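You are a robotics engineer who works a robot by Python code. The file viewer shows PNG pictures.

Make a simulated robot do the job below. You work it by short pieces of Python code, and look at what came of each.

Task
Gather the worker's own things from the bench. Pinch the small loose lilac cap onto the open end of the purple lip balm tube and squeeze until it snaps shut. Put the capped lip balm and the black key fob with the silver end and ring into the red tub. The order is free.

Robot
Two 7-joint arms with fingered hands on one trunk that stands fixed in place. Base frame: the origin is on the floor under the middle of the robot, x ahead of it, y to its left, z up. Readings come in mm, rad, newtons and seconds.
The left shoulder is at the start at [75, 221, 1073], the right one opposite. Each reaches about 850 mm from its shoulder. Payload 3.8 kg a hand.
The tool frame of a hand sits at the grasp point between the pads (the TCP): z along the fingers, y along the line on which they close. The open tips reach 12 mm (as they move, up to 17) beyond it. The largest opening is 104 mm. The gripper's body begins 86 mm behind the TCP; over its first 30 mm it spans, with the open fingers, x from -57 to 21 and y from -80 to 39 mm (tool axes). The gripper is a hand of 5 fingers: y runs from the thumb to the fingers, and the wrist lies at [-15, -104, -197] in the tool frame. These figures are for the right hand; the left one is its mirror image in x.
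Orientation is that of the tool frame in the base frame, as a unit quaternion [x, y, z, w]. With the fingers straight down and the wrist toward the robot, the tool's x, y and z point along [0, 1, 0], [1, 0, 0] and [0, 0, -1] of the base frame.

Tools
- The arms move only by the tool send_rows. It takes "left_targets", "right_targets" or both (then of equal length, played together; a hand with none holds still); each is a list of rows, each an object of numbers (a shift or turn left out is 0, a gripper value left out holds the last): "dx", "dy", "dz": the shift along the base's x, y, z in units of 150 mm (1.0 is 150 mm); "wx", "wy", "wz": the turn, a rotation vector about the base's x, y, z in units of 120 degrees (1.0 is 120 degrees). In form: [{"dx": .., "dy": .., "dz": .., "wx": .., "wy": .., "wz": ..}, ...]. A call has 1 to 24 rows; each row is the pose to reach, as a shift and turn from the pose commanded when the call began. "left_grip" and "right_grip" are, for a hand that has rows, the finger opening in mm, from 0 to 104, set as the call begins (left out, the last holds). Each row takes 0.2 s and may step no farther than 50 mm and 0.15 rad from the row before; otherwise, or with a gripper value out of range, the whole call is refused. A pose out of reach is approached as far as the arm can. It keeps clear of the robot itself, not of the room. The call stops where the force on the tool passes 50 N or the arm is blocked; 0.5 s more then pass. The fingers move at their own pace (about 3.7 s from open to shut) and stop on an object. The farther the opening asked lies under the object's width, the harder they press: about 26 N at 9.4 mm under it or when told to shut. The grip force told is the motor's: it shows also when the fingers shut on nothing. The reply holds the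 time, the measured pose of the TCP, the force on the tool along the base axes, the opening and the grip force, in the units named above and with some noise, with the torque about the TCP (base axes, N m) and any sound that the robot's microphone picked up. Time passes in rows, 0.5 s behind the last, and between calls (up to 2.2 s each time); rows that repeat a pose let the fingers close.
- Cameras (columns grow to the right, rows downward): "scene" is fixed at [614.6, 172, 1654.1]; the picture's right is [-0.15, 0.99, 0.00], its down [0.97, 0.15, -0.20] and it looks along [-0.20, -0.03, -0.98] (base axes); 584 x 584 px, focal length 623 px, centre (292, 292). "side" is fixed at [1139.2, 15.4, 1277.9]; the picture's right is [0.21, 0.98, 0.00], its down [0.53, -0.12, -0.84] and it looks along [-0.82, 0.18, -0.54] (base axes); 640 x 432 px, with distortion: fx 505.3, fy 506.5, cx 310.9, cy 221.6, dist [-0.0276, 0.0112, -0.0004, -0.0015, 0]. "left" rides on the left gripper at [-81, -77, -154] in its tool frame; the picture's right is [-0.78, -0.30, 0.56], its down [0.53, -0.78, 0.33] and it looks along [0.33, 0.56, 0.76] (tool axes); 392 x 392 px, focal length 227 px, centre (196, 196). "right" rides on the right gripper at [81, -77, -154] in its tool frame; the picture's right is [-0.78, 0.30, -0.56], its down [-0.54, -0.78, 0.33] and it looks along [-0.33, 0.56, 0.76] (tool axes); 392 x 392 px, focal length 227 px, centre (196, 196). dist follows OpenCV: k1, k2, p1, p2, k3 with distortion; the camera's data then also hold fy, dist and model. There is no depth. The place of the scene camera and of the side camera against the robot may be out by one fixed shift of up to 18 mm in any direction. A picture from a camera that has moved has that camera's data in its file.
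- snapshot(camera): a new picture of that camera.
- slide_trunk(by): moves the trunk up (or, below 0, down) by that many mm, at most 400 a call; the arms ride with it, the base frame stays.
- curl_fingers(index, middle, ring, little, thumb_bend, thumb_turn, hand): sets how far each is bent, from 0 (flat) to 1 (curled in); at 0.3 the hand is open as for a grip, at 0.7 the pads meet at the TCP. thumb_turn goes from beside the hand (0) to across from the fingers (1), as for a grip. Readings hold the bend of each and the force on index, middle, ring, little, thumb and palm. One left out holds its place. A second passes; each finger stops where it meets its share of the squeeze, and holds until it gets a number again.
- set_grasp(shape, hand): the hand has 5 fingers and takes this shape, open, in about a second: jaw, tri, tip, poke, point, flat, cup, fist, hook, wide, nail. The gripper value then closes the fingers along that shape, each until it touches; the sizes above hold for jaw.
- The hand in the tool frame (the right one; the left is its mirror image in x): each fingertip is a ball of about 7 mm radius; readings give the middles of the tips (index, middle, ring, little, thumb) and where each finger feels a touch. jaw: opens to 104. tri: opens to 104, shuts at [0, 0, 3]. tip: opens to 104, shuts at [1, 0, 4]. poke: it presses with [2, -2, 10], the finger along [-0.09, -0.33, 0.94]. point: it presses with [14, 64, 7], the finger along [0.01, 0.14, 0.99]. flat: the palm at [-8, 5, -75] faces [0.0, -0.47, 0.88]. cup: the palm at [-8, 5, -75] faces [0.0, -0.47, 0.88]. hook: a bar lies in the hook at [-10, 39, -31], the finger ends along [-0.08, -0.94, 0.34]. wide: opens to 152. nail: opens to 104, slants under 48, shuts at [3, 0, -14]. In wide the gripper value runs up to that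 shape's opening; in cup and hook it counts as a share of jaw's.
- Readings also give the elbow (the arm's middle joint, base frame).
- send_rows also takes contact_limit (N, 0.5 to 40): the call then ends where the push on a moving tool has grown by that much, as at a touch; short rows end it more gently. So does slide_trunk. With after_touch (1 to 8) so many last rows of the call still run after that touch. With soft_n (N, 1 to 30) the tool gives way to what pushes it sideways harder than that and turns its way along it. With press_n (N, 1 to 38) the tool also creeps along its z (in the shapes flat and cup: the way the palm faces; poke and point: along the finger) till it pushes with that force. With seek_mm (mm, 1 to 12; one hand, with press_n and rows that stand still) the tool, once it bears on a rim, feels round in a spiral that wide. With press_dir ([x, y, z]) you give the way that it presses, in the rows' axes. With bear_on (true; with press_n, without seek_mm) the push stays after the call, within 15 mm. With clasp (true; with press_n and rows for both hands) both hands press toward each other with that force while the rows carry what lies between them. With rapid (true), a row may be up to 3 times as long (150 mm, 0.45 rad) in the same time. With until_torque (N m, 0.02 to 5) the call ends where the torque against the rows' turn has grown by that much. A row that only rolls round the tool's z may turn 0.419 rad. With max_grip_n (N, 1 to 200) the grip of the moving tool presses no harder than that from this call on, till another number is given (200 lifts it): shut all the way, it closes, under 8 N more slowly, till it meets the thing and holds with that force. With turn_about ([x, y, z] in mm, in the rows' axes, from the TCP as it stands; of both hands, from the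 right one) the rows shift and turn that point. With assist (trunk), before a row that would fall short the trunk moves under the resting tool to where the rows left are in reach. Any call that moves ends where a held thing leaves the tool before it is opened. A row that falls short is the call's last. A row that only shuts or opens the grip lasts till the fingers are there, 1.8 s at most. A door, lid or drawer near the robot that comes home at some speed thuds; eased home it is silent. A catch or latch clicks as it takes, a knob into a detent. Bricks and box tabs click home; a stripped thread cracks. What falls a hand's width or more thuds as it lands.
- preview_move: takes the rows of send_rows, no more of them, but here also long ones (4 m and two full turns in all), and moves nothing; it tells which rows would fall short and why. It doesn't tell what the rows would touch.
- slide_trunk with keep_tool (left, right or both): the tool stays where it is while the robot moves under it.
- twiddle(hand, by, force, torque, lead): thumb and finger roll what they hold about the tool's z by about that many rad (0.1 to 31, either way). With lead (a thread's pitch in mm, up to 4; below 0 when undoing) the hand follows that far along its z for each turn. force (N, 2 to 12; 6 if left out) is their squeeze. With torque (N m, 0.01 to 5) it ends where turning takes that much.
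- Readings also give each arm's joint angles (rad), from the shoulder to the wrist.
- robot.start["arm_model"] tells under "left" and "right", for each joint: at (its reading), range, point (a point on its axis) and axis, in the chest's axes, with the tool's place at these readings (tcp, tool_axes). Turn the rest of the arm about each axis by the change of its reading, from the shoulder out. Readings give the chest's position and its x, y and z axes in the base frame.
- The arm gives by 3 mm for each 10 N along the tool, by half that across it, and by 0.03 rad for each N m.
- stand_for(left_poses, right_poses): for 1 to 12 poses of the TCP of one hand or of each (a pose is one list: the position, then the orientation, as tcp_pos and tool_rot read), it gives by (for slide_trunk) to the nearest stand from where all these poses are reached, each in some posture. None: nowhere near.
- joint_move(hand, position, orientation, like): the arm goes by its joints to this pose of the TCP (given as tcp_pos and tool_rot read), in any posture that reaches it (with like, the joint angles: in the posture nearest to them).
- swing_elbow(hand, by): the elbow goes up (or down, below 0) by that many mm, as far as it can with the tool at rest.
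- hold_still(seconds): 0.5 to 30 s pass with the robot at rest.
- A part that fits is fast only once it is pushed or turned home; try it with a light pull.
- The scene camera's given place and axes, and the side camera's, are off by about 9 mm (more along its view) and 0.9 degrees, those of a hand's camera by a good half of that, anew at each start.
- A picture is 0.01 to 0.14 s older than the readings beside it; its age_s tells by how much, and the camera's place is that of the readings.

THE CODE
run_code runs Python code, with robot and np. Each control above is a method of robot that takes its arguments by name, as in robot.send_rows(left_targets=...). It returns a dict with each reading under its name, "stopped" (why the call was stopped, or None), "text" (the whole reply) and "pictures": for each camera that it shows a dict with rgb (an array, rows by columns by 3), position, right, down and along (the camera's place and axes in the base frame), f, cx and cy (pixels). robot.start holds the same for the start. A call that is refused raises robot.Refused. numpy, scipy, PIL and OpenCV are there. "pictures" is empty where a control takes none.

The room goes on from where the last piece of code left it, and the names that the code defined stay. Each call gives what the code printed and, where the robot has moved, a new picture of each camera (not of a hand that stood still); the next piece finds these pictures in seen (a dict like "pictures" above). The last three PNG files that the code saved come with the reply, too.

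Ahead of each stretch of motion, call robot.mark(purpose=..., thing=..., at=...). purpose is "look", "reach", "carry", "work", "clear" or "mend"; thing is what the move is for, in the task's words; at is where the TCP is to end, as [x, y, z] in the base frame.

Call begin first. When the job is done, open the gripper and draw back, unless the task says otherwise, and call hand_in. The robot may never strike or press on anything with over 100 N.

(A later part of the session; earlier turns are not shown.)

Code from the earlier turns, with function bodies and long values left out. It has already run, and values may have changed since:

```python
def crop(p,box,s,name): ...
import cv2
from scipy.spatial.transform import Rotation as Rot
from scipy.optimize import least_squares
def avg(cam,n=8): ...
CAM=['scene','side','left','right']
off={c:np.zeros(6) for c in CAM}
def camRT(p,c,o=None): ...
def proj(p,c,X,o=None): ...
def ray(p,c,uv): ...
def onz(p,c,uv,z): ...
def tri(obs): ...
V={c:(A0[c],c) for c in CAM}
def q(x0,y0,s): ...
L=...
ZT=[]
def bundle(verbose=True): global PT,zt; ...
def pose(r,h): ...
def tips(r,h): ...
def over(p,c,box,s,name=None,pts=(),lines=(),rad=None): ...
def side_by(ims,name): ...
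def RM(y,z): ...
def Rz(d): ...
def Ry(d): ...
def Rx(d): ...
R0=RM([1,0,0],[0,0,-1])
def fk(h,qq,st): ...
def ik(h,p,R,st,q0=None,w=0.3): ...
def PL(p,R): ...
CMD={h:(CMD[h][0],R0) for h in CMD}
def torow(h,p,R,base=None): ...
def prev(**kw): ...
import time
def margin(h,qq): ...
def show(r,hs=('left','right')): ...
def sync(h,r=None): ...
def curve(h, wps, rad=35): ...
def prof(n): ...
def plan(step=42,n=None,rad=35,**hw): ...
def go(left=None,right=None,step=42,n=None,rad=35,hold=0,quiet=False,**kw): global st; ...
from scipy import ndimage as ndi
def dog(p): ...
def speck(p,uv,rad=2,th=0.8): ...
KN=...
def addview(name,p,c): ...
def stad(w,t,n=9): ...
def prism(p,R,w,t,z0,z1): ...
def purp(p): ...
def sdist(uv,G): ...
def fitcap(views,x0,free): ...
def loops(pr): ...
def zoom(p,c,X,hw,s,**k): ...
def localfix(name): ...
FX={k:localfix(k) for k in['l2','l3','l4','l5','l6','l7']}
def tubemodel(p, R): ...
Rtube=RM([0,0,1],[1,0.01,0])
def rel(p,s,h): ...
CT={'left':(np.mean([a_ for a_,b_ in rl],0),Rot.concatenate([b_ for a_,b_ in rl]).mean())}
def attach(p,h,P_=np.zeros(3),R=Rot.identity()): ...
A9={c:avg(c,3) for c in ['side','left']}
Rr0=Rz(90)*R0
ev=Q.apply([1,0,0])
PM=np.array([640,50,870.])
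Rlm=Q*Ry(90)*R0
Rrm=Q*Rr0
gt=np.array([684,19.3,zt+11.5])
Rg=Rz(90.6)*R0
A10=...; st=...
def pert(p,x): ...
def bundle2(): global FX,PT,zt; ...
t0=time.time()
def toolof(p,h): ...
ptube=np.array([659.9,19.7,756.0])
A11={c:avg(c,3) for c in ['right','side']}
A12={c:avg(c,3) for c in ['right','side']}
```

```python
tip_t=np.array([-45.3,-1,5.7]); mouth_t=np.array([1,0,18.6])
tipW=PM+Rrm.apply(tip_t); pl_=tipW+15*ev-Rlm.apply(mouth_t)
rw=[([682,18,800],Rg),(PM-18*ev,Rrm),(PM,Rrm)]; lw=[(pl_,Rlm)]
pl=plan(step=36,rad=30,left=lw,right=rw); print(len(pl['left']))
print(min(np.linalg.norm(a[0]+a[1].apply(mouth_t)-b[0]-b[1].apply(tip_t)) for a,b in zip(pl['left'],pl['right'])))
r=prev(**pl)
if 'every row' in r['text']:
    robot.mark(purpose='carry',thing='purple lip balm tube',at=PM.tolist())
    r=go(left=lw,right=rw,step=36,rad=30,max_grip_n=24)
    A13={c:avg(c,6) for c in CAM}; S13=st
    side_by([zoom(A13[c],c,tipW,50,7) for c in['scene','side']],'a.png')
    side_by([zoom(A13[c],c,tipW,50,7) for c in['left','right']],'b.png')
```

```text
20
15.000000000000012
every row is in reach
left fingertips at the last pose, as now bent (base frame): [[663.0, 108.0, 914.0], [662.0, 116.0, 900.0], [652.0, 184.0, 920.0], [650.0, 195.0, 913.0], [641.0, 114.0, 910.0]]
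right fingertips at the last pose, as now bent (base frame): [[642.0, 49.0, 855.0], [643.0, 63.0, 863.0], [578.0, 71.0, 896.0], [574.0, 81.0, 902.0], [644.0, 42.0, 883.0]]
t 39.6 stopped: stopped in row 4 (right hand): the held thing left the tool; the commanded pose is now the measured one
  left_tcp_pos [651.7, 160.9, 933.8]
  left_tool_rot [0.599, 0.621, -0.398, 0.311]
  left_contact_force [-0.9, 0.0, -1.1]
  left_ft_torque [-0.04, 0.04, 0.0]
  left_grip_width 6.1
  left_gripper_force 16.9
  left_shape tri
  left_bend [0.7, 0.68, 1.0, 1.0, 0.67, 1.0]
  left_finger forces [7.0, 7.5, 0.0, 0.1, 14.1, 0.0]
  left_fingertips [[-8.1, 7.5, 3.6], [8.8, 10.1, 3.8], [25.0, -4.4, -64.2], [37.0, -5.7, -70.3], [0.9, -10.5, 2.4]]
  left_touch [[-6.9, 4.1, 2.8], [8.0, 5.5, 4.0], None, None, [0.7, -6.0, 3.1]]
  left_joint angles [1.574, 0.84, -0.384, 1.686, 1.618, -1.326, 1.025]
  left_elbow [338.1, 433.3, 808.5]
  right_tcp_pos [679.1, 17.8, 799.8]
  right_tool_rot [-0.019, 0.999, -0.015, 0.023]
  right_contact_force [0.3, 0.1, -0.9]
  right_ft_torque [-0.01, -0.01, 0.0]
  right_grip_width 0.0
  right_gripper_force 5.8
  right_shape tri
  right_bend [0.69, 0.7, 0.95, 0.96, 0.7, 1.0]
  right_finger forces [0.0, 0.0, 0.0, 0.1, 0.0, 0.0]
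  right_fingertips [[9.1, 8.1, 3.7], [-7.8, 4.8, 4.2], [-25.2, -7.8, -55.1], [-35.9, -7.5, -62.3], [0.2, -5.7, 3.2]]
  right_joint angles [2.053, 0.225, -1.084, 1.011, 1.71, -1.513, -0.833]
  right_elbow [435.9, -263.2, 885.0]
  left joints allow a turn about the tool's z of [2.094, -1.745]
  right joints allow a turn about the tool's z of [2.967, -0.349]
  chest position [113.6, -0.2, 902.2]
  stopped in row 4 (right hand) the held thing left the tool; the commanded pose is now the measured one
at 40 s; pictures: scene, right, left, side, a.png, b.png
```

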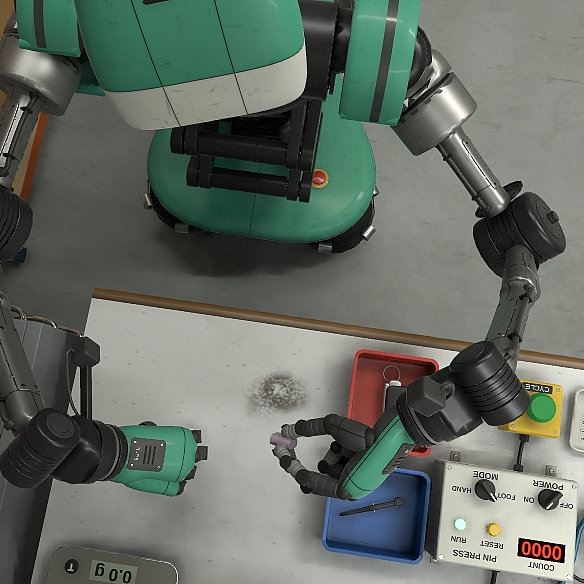

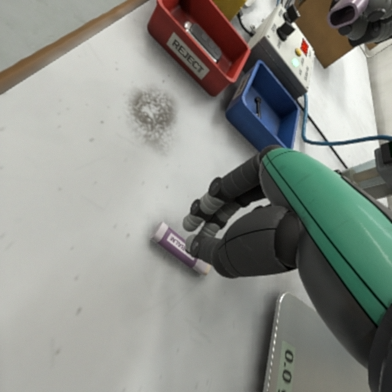

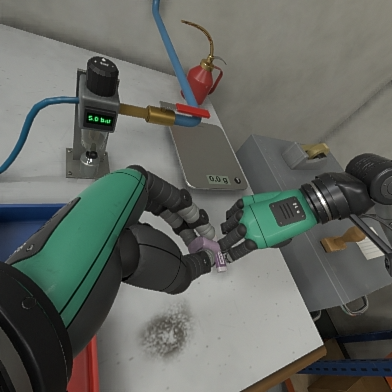

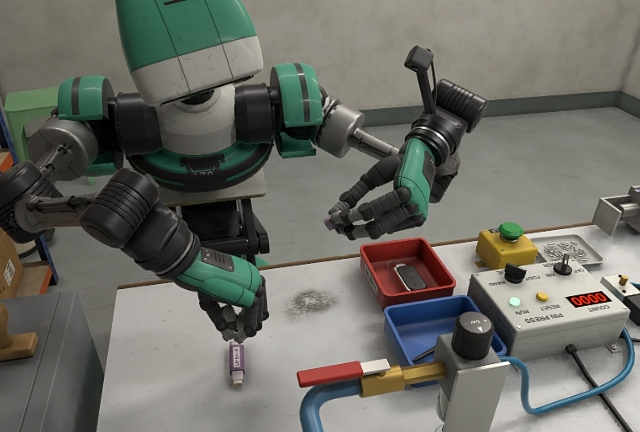

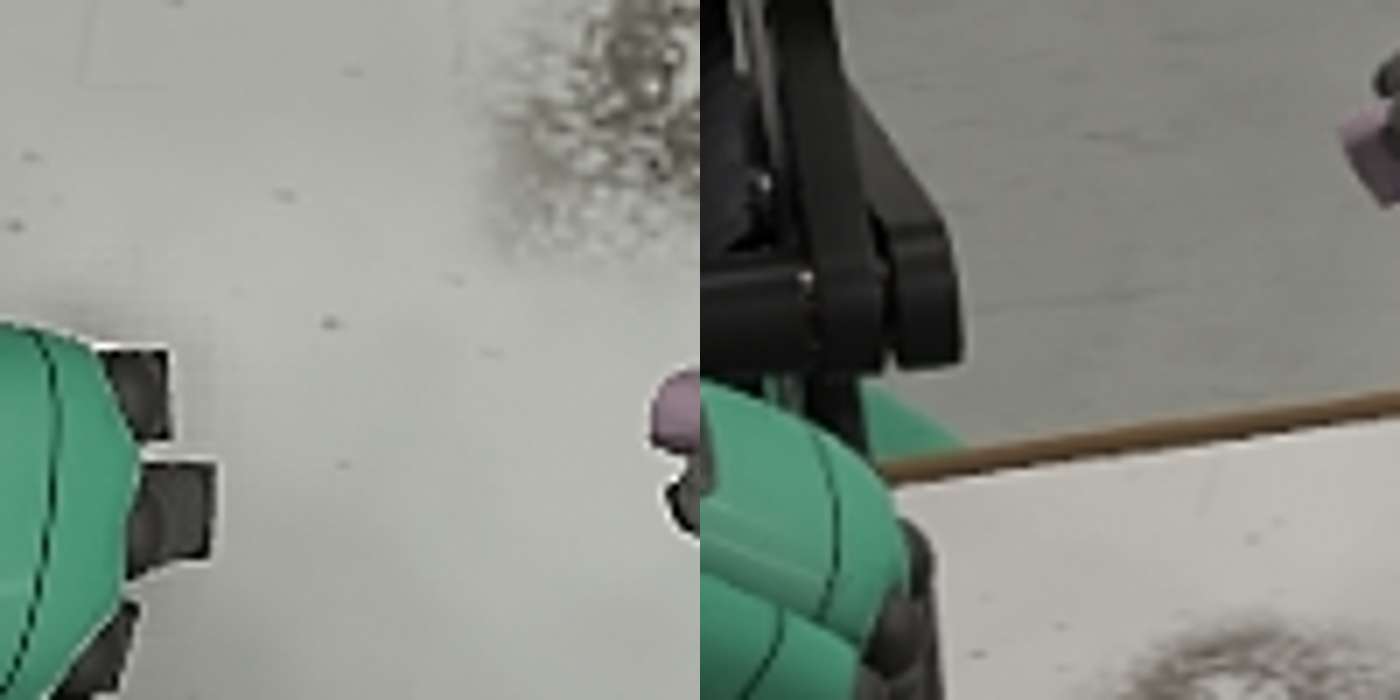

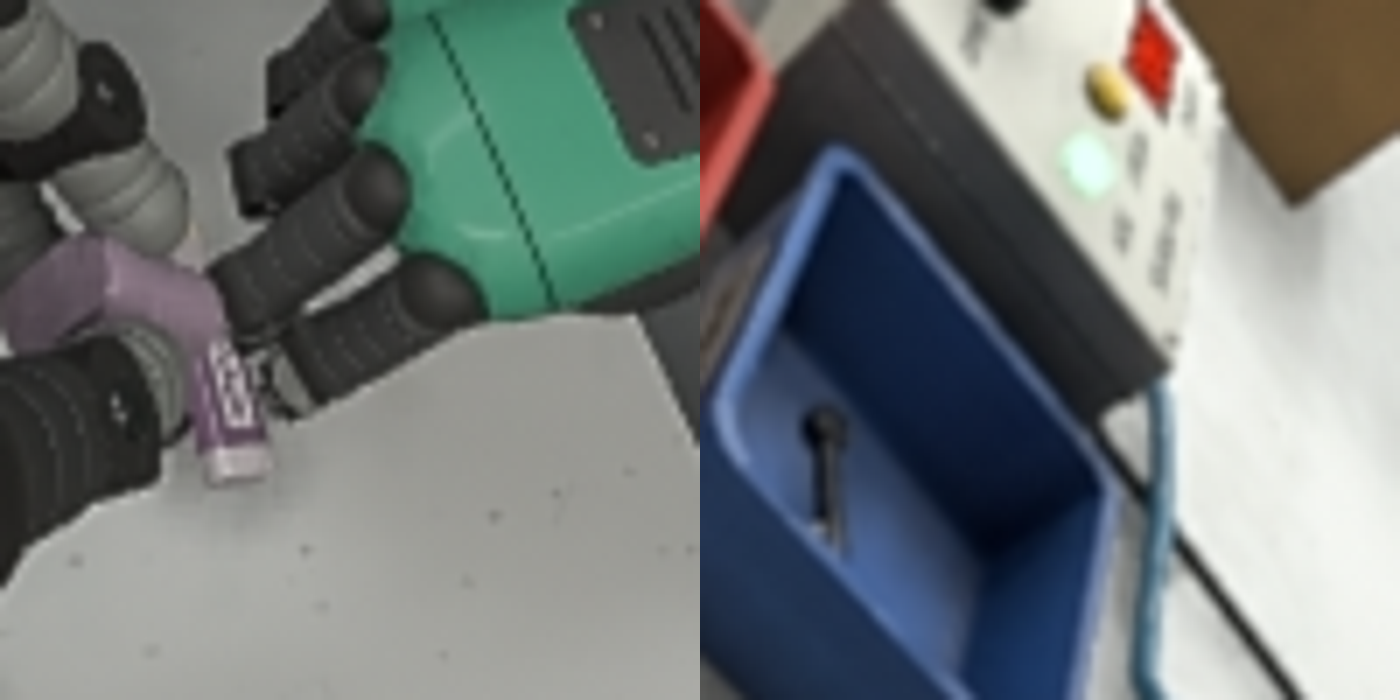

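```python
side_by([zoom(attach(A['left'],'left'),'left',[0,0,5],26,9) for A in (A9,A10,A13)],'a.png')
side_by([over(A13['right'],'right',(312,0,392,56),10),zoom(A13['scene'],'scene',st['left_tcp_pos'],28,10),],'b.png')
side_by([zoom(A13[c],c,[694,19,756],42,8,lines=loops(tubemodel(ptube,Rtube))) for c in['right','side']],'c.png')
```

```text
at 40 s; pictures: a.png, b.png, c.png
```

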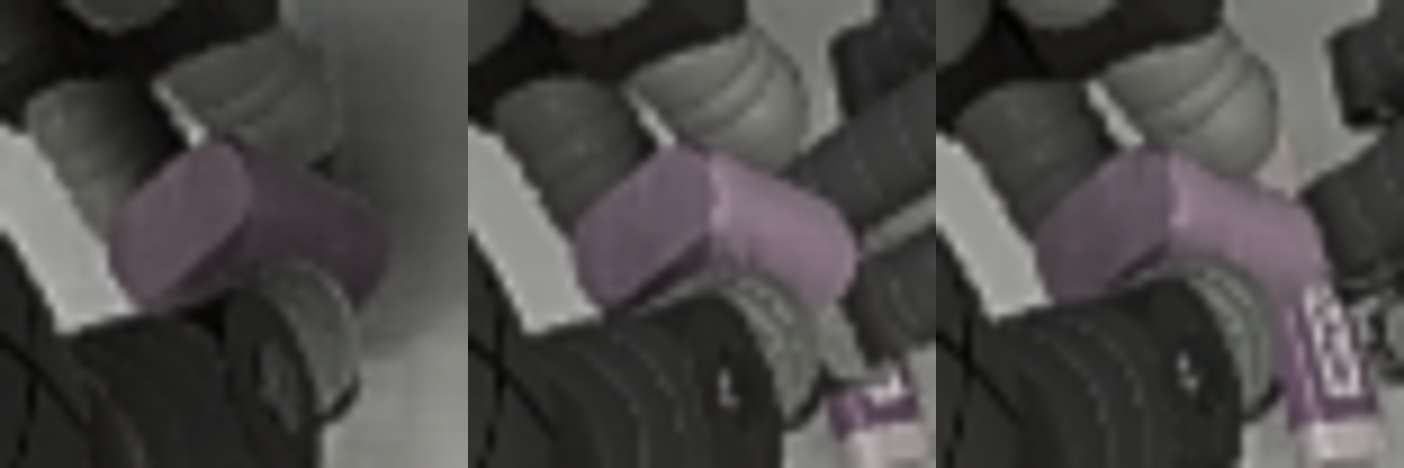

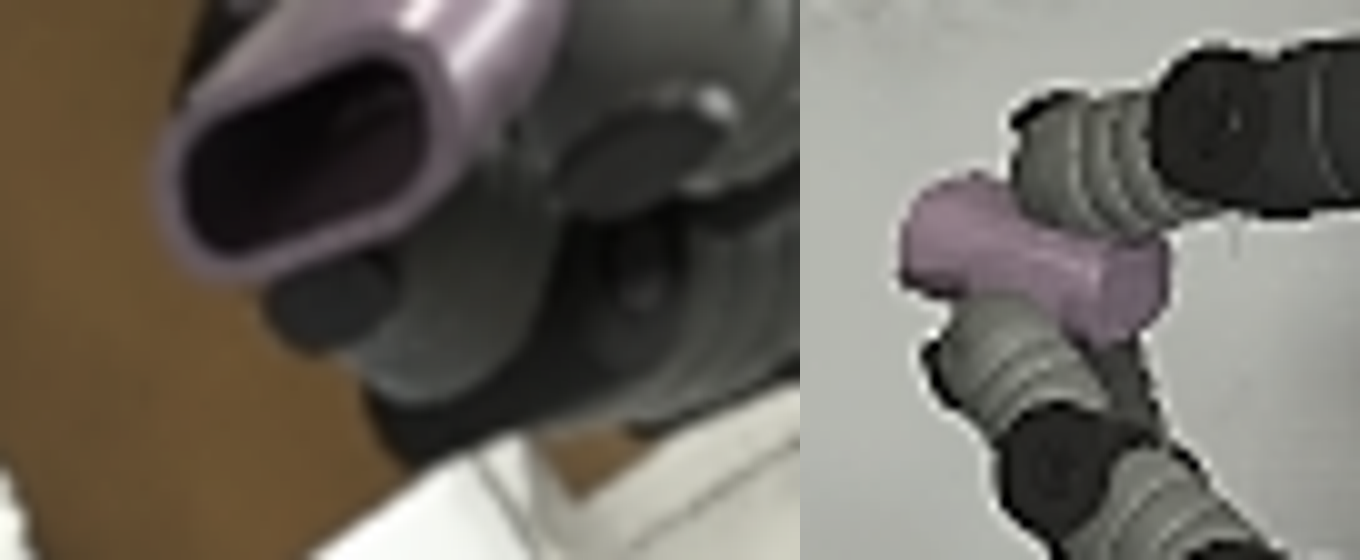

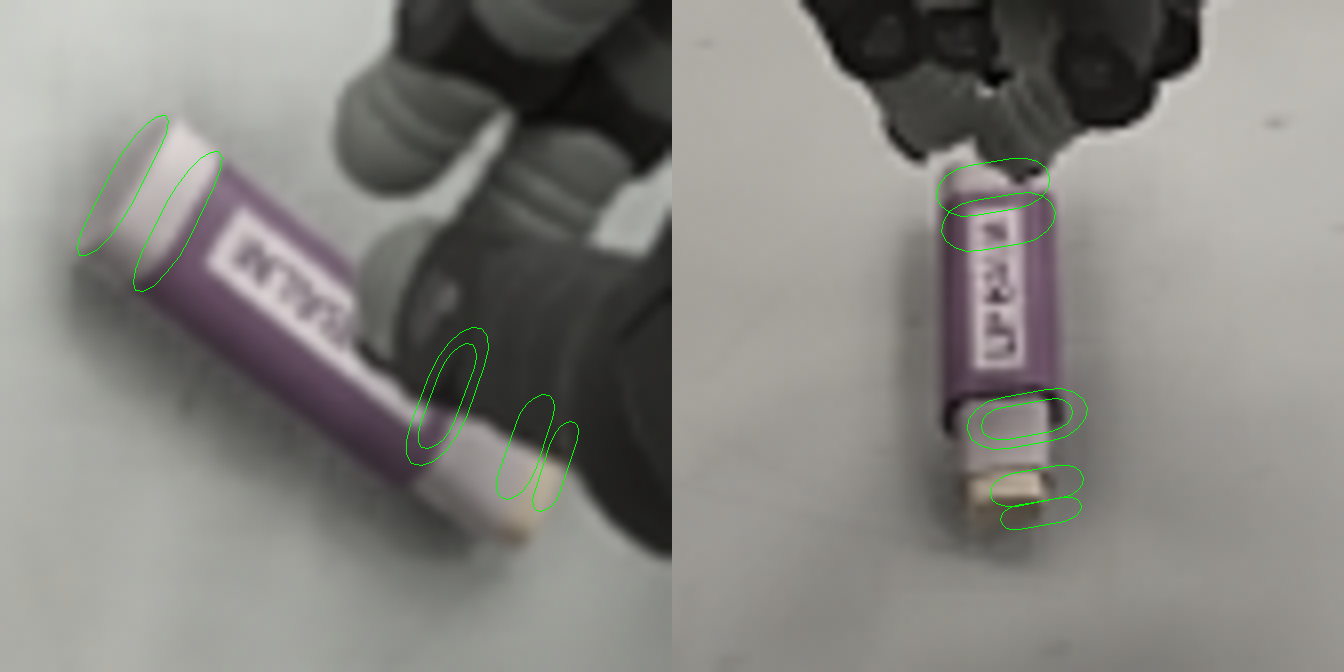

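```python
def truepose(name,p,h):
    addview(name,p,h); FX[name]=localfix(name); P_,R=toolof(FX[name],h); print(h,'true',P_,'-CMD',P_-CMD[h][0],np.degrees((R*CMD[h][1].inv()).as_rotvec())); return P_,R
Pt,Rt_=truepose('r13',A13['right'],'right')
CMD['right']=((Pt+CMD['right'][0])/2,CMD['right'][1])
ptube=np.array([659.3,18.9,756.0]); Rtube=Rz(-3.3)*RM([0,0,1],[1,0,0])
side_by([zoom(p,c,[694,19,756],42,8,lines=loops(tubemodel(ptube,Rtube))) for p,c in[(FX['r13'],'right'),(A13['side'],'side')]],'c.png')
gt=ptube+Rtube.apply([0,0,25])+[0,1.0,0]; gt[2]=763.5; Rg=Rz(-3.3)*Rx(2.5)*Rr0; print(gt)
robot.mark(purpose='mend',thing='purple lip balm tube',at=[gt[0],gt[1],761])
r=go(right=[(gt+[0,0,22],Rg),(gt,Rg)],n=7,rad=8,right_grip=27,contact_limit=4)
A14={c:avg(c,3) for c in ['right','side']}; S14=st
Pt,Rt_=truepose('r14',A14['right'],'right')
side_by([zoom(FX['r14'],'right',gt,54,6,lines=loops(tubemodel(ptube,Rtube))),zoom(A14['side'],'side',gt,32,10)],'a.png')
```

```text
T1 [-0.1 -0.8]; T2 [-0.5 -0.9]; T3 [-0.4 -1. ]; T11 [-0.3 -0.7]; T21 [-0.4 -0.8]; T22 [-0.4 -0.8]; r13 6
r13 [-0.74   0.361  0.393] [-0.018 -0.02   0.021] 0.061537963400425354
right true [678.334  18.023 799.54 ] -CMD [-0.766  0.223 -0.26 ] [-0.12   0.009 -0.073]
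[684.259  18.461 763.5  ]
t 42.2 stopped: stopped in row 7 (right hand): the force on the tool changed by as much as was asked; the commanded pose now lies on the row's line, as far along as the tool got
  right_tcp_pos [683.5, 17.7, 763.0]
  right_tool_rot [0.029, 0.999, 0.02, 0.002]
  right_contact_force [0.4, 0.0, 1.1]
  right_ft_torque [-0.07, 0.01, -0.01]
  right_grip_width 27.0
  right_gripper_force 0.0
  right_shape tri
  right_bend [0.6, 0.6, 0.95, 0.96, 0.6, 1.0]
  right_finger forces [0.0, 0.0, 0.0, 0.0, 1.5, 0.0]
  right_fingertips [[9.2, 20.0, 4.1], [-9.0, 20.4, 3.5], [-25.2, -7.8, -55.1], [-36.6, -8.6, -60.9], [-0.3, -21.0, 3.2]]
  right_touch [None, None, None, None, [2.9, -24.9, 12.1]]
  right_joint angles [1.95, 0.278, -1.063, 1.077, 1.696, -1.412, -0.764]
  right_elbow [434.8, -275.1, 854.3]
  right joints allow a turn about the tool's z of [2.967, -0.524]
  chest position [113.4, -0.1, 902.3]
  stopped in row 7 (right hand) the force on the tool changed by as much as was asked; the commanded pose now lies on the row's line, as far along as the tool got
T1 [ 0.8 -1.3]; T2 [ 0.3 -1.6]; T3 [ 0.3 -1.9]; T11 [ 0.5 -1.2]; T21 [ 0.3 -1.4]; T22 [ 0.3 -1.4]; r14 6
r14 [-0.567  0.669  1.336] [-0.037 -0.067 -0.027] 0.10433310839680894
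right true [683.197  18.182 763.043] -CMD [-0.303  0.482  0.043] [ 0.117  0.009 -0.162]
at 42 s; pictures: scene, right, side, c.png, a.png
```

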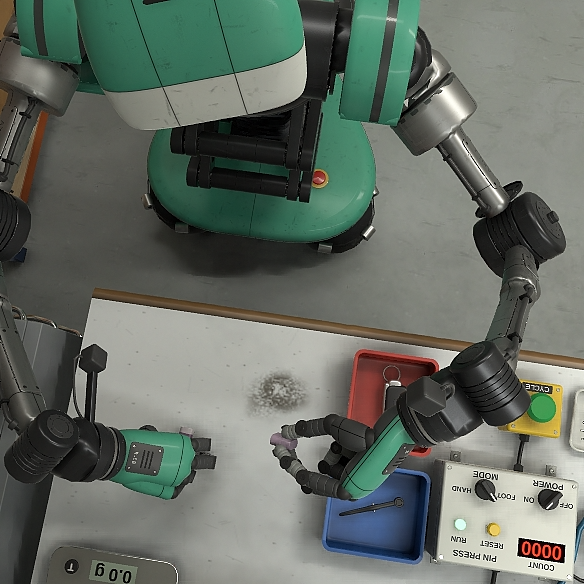

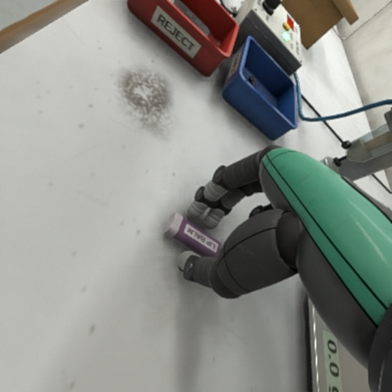

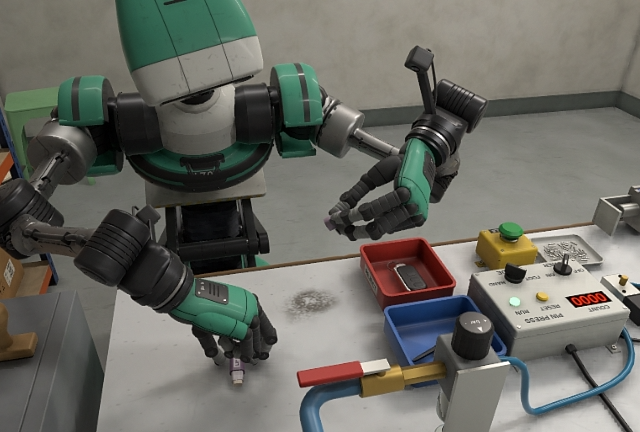

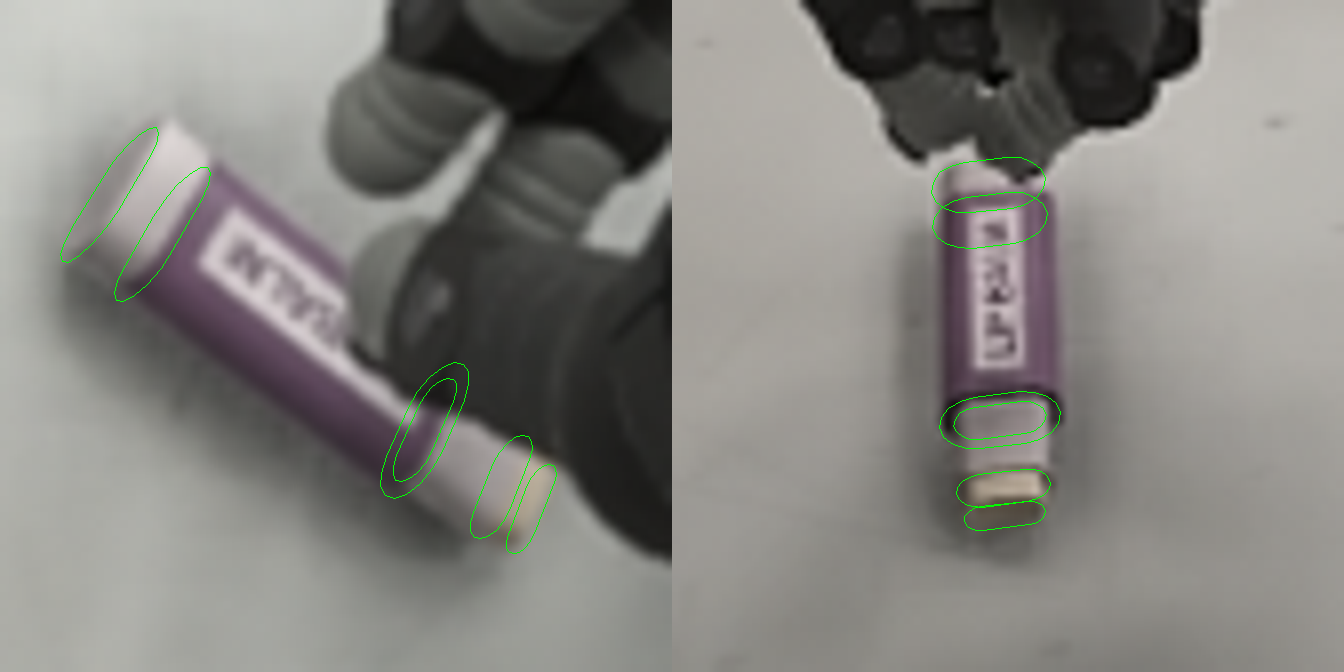

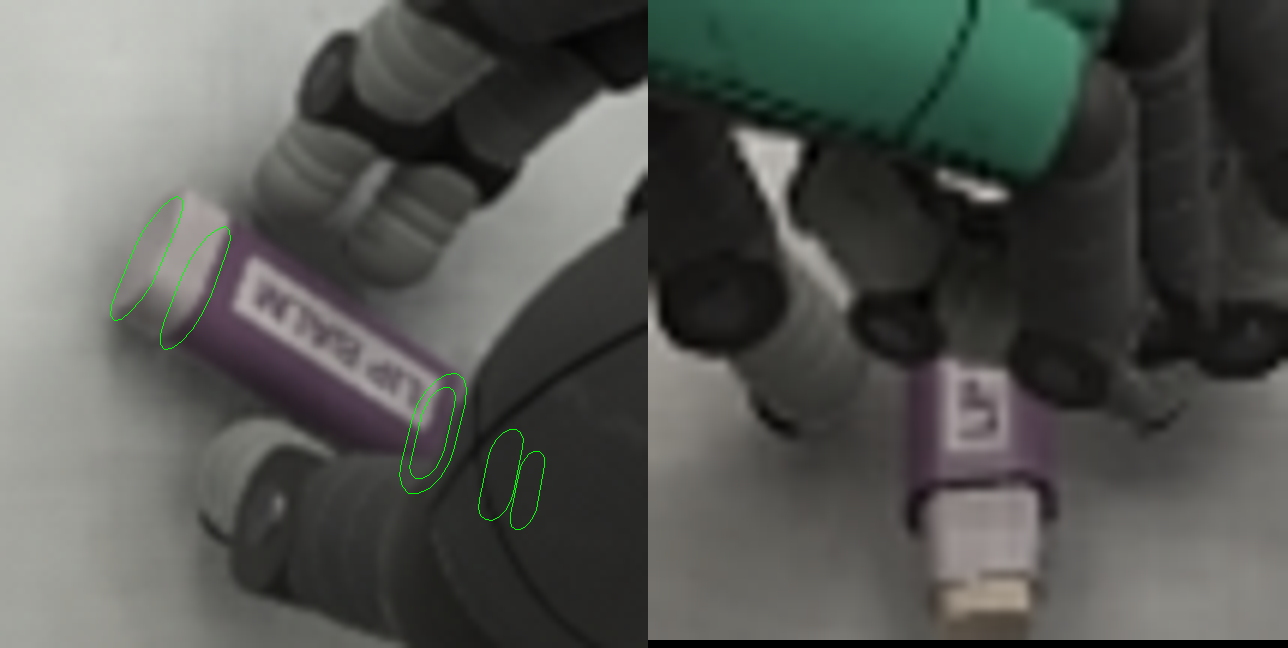

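```python
CMD['right']=(Pt,Rg)
Rg=Rz(-3.6)*Rx(-1.0)*Rr0
r=go(right=[([683.6,18.8,760.8],Rg)],n=2,hold=5,right_grip=0,max_grip_n=7)
A15={c:avg(c,3) for c in ['right','side']}; S15=st
Pt,Rt_=truepose('r15',A15['right'],'right')
side_by([zoom(FX['r15'],'right',gt,54,6,lines=loops(tubemodel(ptube,Rtube))),zoom(A15['side'],'side',gt,32,10)],'a.png')
```

```text
right err [3.2 1.1 1. ] [-0.04 -0.37  0.28]
t 44.0 stopped: None
  right_tcp_pos [686.8, 19.9, 761.8]
  right_tool_rot [0.029, 1.0, -0.009, 0.003]
  right_contact_force [0.5, -0.1, 1.1]
  right_mean force [-0.17, -0.03, 1.5]
  right_ft_torque [0.0, 0.02, 0.04]
  right_grip_width 15.5
  right_gripper_force 7.3
  right_shape tri
  right_bend [0.65, 0.65, 1.0, 1.0, 0.64, 1.0]
  right_finger forces [3.1, 2.9, 0.0, 0.1, 6.1, 0.0]
  right_fingertips [[8.9, 14.1, 3.9], [-8.8, 13.2, 2.6], [-24.9, -6.0, -62.9], [-36.3, -7.2, -68.0], [-0.2, -14.7, 3.4]]
  right_touch [[9.0, 8.8, 5.3], [-8.2, 9.2, 4.6], None, None, [-0.7, -10.0, 4.7]]
  right_joint angles [1.979, 0.241, -1.089, 1.033, 1.67, -1.442, -0.759]
  right_elbow [439.0, -263.4, 865.1]
  right joints allow a turn about the tool's z of [2.618, -0.349]
  chest position [113.4, -0.1, 902.3]
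T1 [ 0.6 -2. ]; T11 [ 0.4 -1.8]; T22 [ 0.  -2.3]; r15 3
r15 [-0.683  0.789  1.286] [ 0.04  -0.044  0.046] 0.10202435511553389
right true [684.814  19.88  761.856] -CMD [1.214 1.08  1.056] [ 0.071 -0.202  0.171]
at 44 s; pictures: scene, right, side, a.png
```

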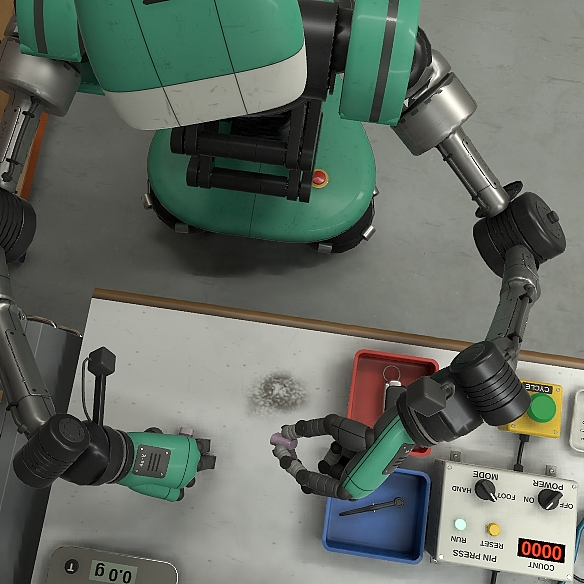

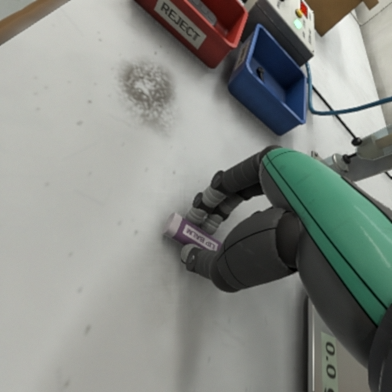

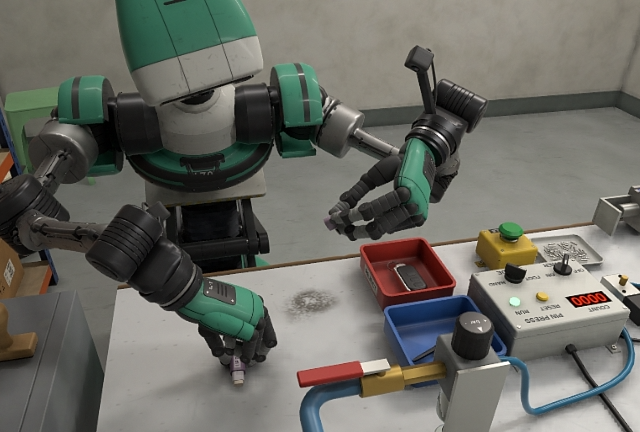

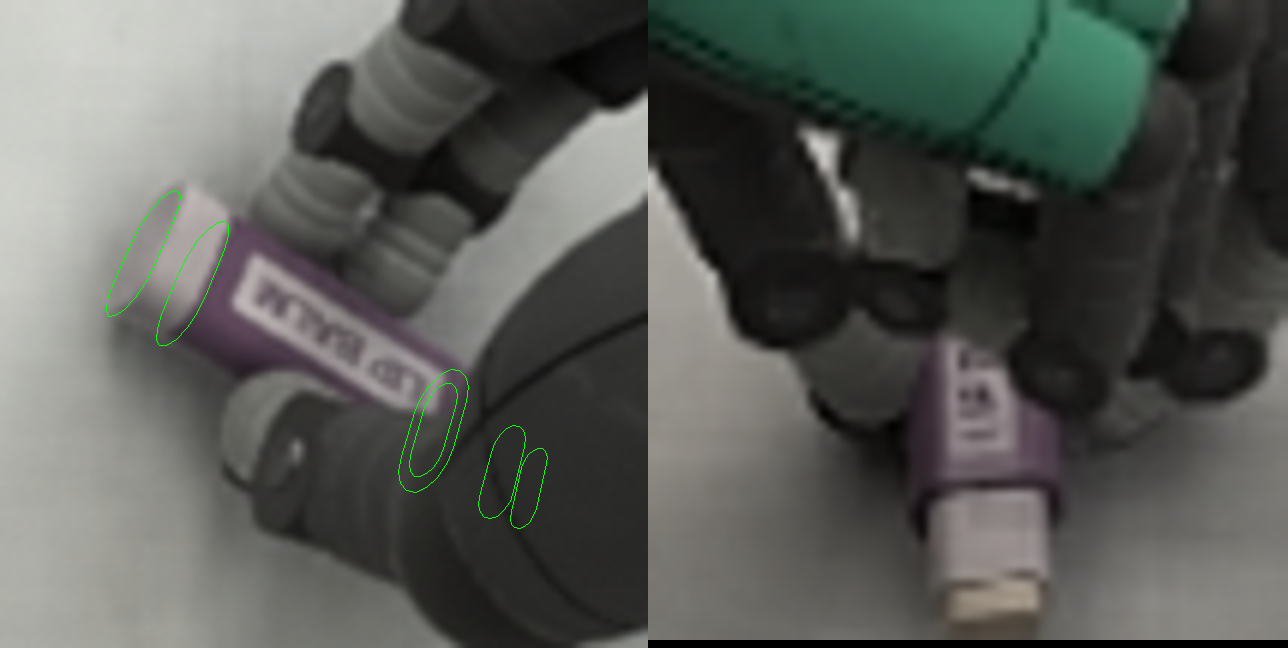

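```python
robot.mark(purpose='carry',thing='purple lip balm tube',at=PM.tolist())
r=go(right=[(CMD['right'][0]+[0,0,16],Rg)],n=4)
A16={c:avg(c,3) for c in ['right','side']}; S16=st
side_by([zoom(attach(A['right'],'right'),'right',[0,0,5],40,8) for A in (A15,A16)],'a.png')
side_by([zoom(A['side'],'side',gt,40,8) for A in (A15,A16)],'b.png')
```

```text
right err [2.1 1.5 1.2] [ 0.08 -0.26  0.28]
t 45.3 stopped: None
  right_tcp_pos [685.7, 20.3, 778.0]
  right_tool_rot [0.029, 1.0, -0.008, 0.002]
  right_contact_force [0.1, 0.5, -0.4]
  right_ft_torque [0.01, 0.02, -0.01]
  right_grip_width 15.1
  right_gripper_force 7.1
  right_shape tri
  right_bend [0.65, 0.65, 1.0, 1.0, 0.64, 1.0]
  right_finger forces [2.9, 2.7, 0.0, 0.0, 5.5, 0.0]
  right_fingertips [[8.9, 14.1, 3.9], [-8.8, 13.2, 2.6], [-25.2, -4.8, -66.1], [-37.8, -5.8, -71.2], [-0.2, -14.7, 3.4]]
  right_touch [[10.0, 9.3, 4.5], [-7.9, 8.9, 5.3], None, None, [0.5, -9.3, 5.6]]
  right_joint angles [2.005, 0.229, -1.077, 1.012, 1.676, -1.466, -0.754]
  right_elbow [438.7, -262.6, 870.8]
  right joints allow a turn about the tool's z of [2.793, -0.349]
  chest position [113.5, -0.2, 902.3]
at 45 s; pictures: scene, right, side, a.png, b.png
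```

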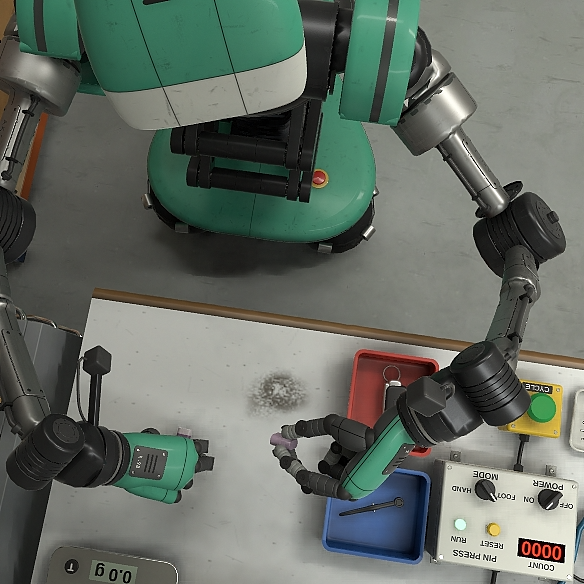

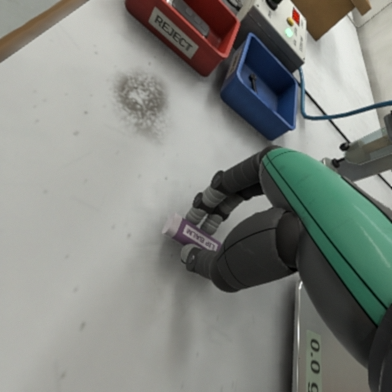

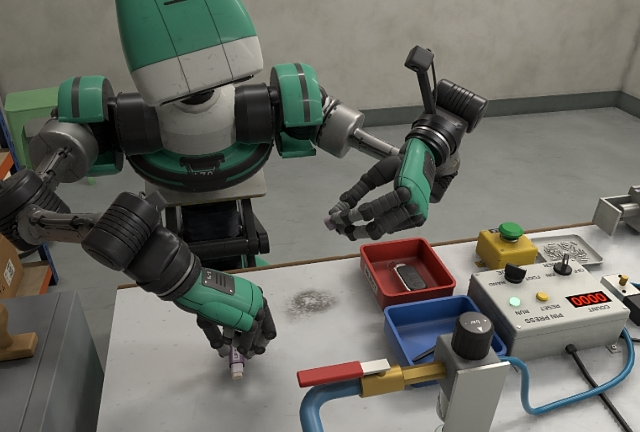

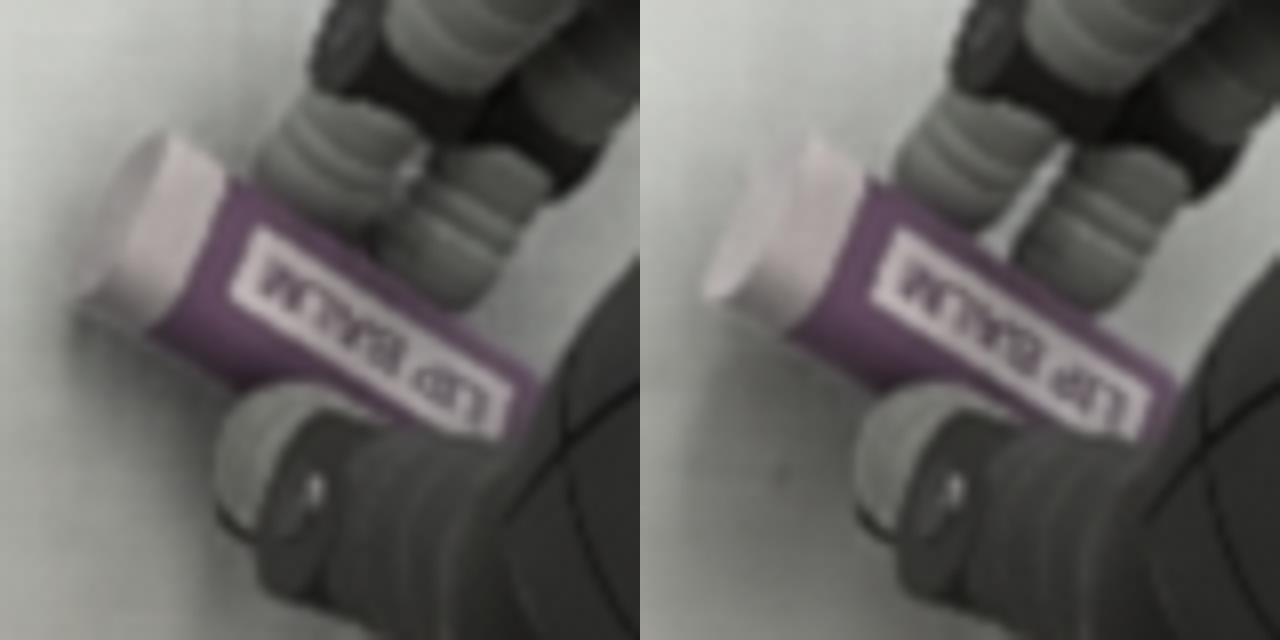

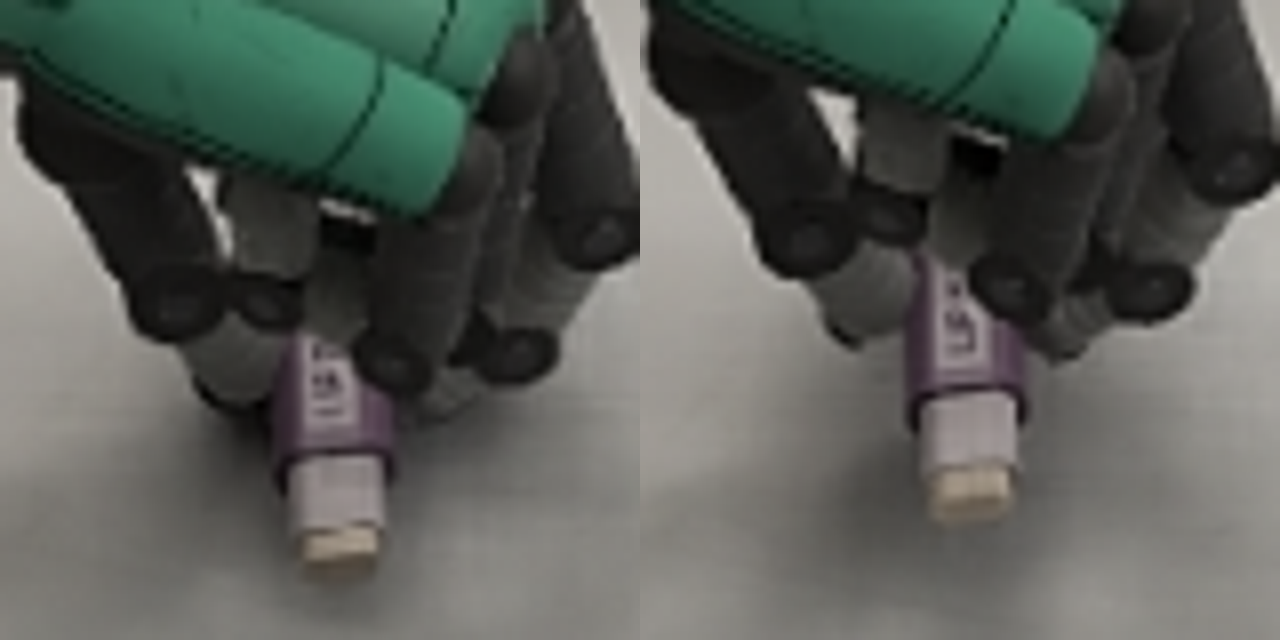

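```python
def shift(pa,pb,box):
    ga=pa['rgb'].astype(float).mean(2); gb=pb['rgb'].astype(float).mean(2)
    gy,gx=box
    A_=ga[gy,gx]
    def f(s):
        B=ndi.map_coordinates(gb,[gy+s[1],gx+s[0]],order=3); return (B-B.mean())/B.std()-(A_-A_.mean())/A_.std()
    return least_squares(f,[0.01,0.01],diff_step=None).x
u=proj(attach(A15['right'],'right'),'right',[0,0,5])[0].astype(int)-40
m=np.zeros((392,392),np.uint8); cv2.fillPoly(m,[np.round(np.array([(252,212),(520,380),(500,425),(390,395),(215,300)])/8+u-.5).astype(np.int32)],1); LAB=np.nonzero(m)
print(shift(A15['right'],A16['right'],LAB),shift(A15['right'],avg('right',2),LAB))
qr0=np.array(st['right_joint angles']); ql0=np.array(st['left_joint angles'])
def sqz(Rr,beta):
    e_=-Rr.apply([1,0,0]); b=np.radians(beta); d=Rr.apply([0,-np.sin(b),np.cos(b)]); return RM(-e_,-d)
for P_ in [(600,60,860)]:
 for yaw in [-15,0]:
  for psi in [60,75]:
    for phi in [90,105,120]:
        Q=Rx(-psi)*Rz(yaw)*Ry(-phi); ev=Q.apply([1,0,0]); pr_=np.array(P_,float)
        qr,e1,p1=ik('right',pr_,Q*Rr0,st,qr0); ql,e2,p2=ik('left',pr_+55*ev,Q*Ry(90)*R0,st,ql0); q3,e3,p3=ik('left',pr_+12*ev,sqz(Q*Rr0,65),st,ql)
        print(yaw,psi,phi,ev.round(2),'R',round(margin('right',qr),2),round(e1),p1[5].round(),'L',round(margin('left',ql),2),round(e2),p2[3].round(),p2[5].round(),'SQ',q3.round(1),round(margin('left',q3),2),round(e3),p3[5].round(),'cam',(pr_+(Q*Rr0).apply([81,-77,-154])).round())
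```

```text
[-0.055  0.221] [-0.055  0.222]
-15 60 90 [0.   0.87 0.5 ] R 0.38 0 [382.  48. 911.] L 0.45 0 [285. 445. 751.] [503. 299. 950.] SQ [ 2.4  0.3 -1.4  1.1  1.9 -1.9 -0.6] 0.11 0 [ 649.   65. 1084.] cam [431. -27. 849.]
-15 60 105 [-0.25  0.87  0.42] R 0.28 0 [385.   3. 885.] L 0.19 0 [242. 448. 722.] [443. 276. 918.] SQ [ 2.3  0.4 -1.3  1.3  1.8 -1.8 -0.3] 0.22 0 [ 617.   88. 1087.] cam [457. -63. 837.]
-15 60 120 [-0.48  0.81  0.32] R 0.22 0 [401. -42. 865.] L 0.0 3 [213. 416. 673.] [397. 240. 882.] SQ [ 2.2  0.5 -1.2  1.5  1.6 -1.7 -0. ] 0.29 0 [ 580.  103. 1085.] cam [490. -93. 830.]
-15 75 90 [0.   0.97 0.26] R 0.35 0 [382.  62. 912.] L 0.44 0 [260. 401. 680.] [503. 314. 885.] SQ [ 2.2  0.4 -1.2  1.2  1.9 -1.8 -0.6] 0.2 0 [ 649.  123. 1075.] cam [431. -27. 872.]
-15 75 105 [-0.25  0.95  0.19] R 0.3 0 [385.  12. 899.] L 0.19 0 [212. 389. 651.] [443. 284. 860.] SQ [ 2.1  0.5 -1.1  1.4  1.8 -1.7 -0.3] 0.31 0 [ 617.  146. 1072.] cam [457. -65. 869.]
-15 75 120 [-0.48  0.87  0.1 ] R 0.23 0 [401. -37. 891.] L 0.01 0 [171. 328. 611.] [395. 239. 835.] SQ [ 2.   0.6 -1.   1.6  1.7 -1.6 -0. ] 0.4 0 [ 580.  159. 1066.] cam [490. -95. 871.]
0 60 90 [0.   0.87 0.5 ] R 0.41 0 [403.  21. 958.] L 0.43 0 [287. 462. 789.] [496. 286. 973.] SQ [ 2.4  0.2 -1.5  0.8  2.1 -2.  -0.6] 0.0 0 [ 697.   75. 1068.] cam [446. -49. 886.]
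0 60 105 [-0.26  0.84  0.48] R 0.29 0 [406. -24. 932.] L 0.17 0 [265. 462. 763.] [434. 255. 955.] SQ [ 2.3  0.3 -1.4  1.1  1.9 -1.9 -0.2] 0.11 0 [ 663.   93. 1078.] cam [472. -81. 868.]
0 60 120 [-0.5   0.75  0.43] R 0.24 0 [422. -66. 908.] L 0.0 9 [254. 485. 811.] [393. 213. 933.] SQ [ 2.3  0.4 -1.3  1.3  1.8 -1.8  0. ] 0.22 0 [ 626.  103. 1084.] cam [ 507. -106.  853.]
0 75 90 [0.   0.97 0.26] R 0.46 0 [403.  47. 965.] L 0.41 0 [256. 451. 736.] [496. 308. 911.] SQ [ 2.3  0.3 -1.3  0.9  2.1 -1.9 -0.5] 0.07 0 [ 697.  128. 1057.] cam [446. -38. 913.]
0 75 105 [-0.26  0.93  0.25] R 0.35 0 [406.  -2. 951.] L 0.15 0 [236. 410. 676.] [434. 273. 902.] SQ [ 2.2  0.4 -1.1  1.2  1.9 -1.8 -0.2] 0.2 0 [ 663.  148. 1062.] cam [472. -74. 904.]
0 75 120 [-0.5   0.84  0.22] R 0.28 0 [422. -50. 939.] L 0.0 14 [224. 479. 765.] [398. 228. 889.] SQ [ 2.2  0.6 -1.3  1.4  1.9 -1.6  0. ] 0.41 0 [ 626.  160. 1065.] cam [ 507. -102.  896.]
at 45 s; pictures: none, as the robot has not moved
```

```python
Pl,Rl=truepose('l13',A13['left'],'left')
def capmodel(p,R): # origin at the mouth centre, z out of the mouth, x the wide way
    return prism(p,R,19.1,12,-23.6,0)
cp=np.array([0.5,-0.8,18.6]); cR=Rot.identity()
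def zbox(p,c,X,hw): u=proj(p,c,X)[0].astype(int); return (u[0]-hw,u[1]-hw,u[0]+hw,u[1]+hw)
VW={'left':FX['l13'],'right':FX['r13'],'scene':A13['scene'],'side':A13['side']}
BX={c:zbox(VW[c],c,Pl+Rl.apply([0,0,10]),22 if c in('left','right') else 16) for c in VW}; SC={c:15 if c in('left','right') else 20 for c in VW}
def drawall(lines,names=('a.png','b.png')):
    side_by([over(VW[c],c,BX[c],SC[c],lines=lines) for c in('left','right')],names[0]); side_by([over(VW[c],c,BX[c],SC[c],lines=lines) for c in('scene','side')],names[1])
drawall(loops(capmodel(Pl+Rl.apply(cp),Rl*cR)))
```

```text
T2 [-0.3 -0.7]; T3 [-0.2 -0.7]; T4 [-0.4 -0.4]; T6 [-0.7 -0.7]; T7 [-0.7 -0.7]; T8 [-0.6 -0.4]; T9 [-0.7 -1. ]; T11 [-0.4 -0.4]; T20 [-0.4 -0.9]; T23 [-0.5 -0.9]; l13 10
l13 [ 0.23  -0.252 -0.368] [ 0.064 -0.013  0.179] 0.10165293843473693
left true [651.76  160.969 933.606] -CMD [ 0.06   0.069 -0.194] [ 0.108 -0.015  0.17 ]
at 45 s; pictures: a.png, b.png
```

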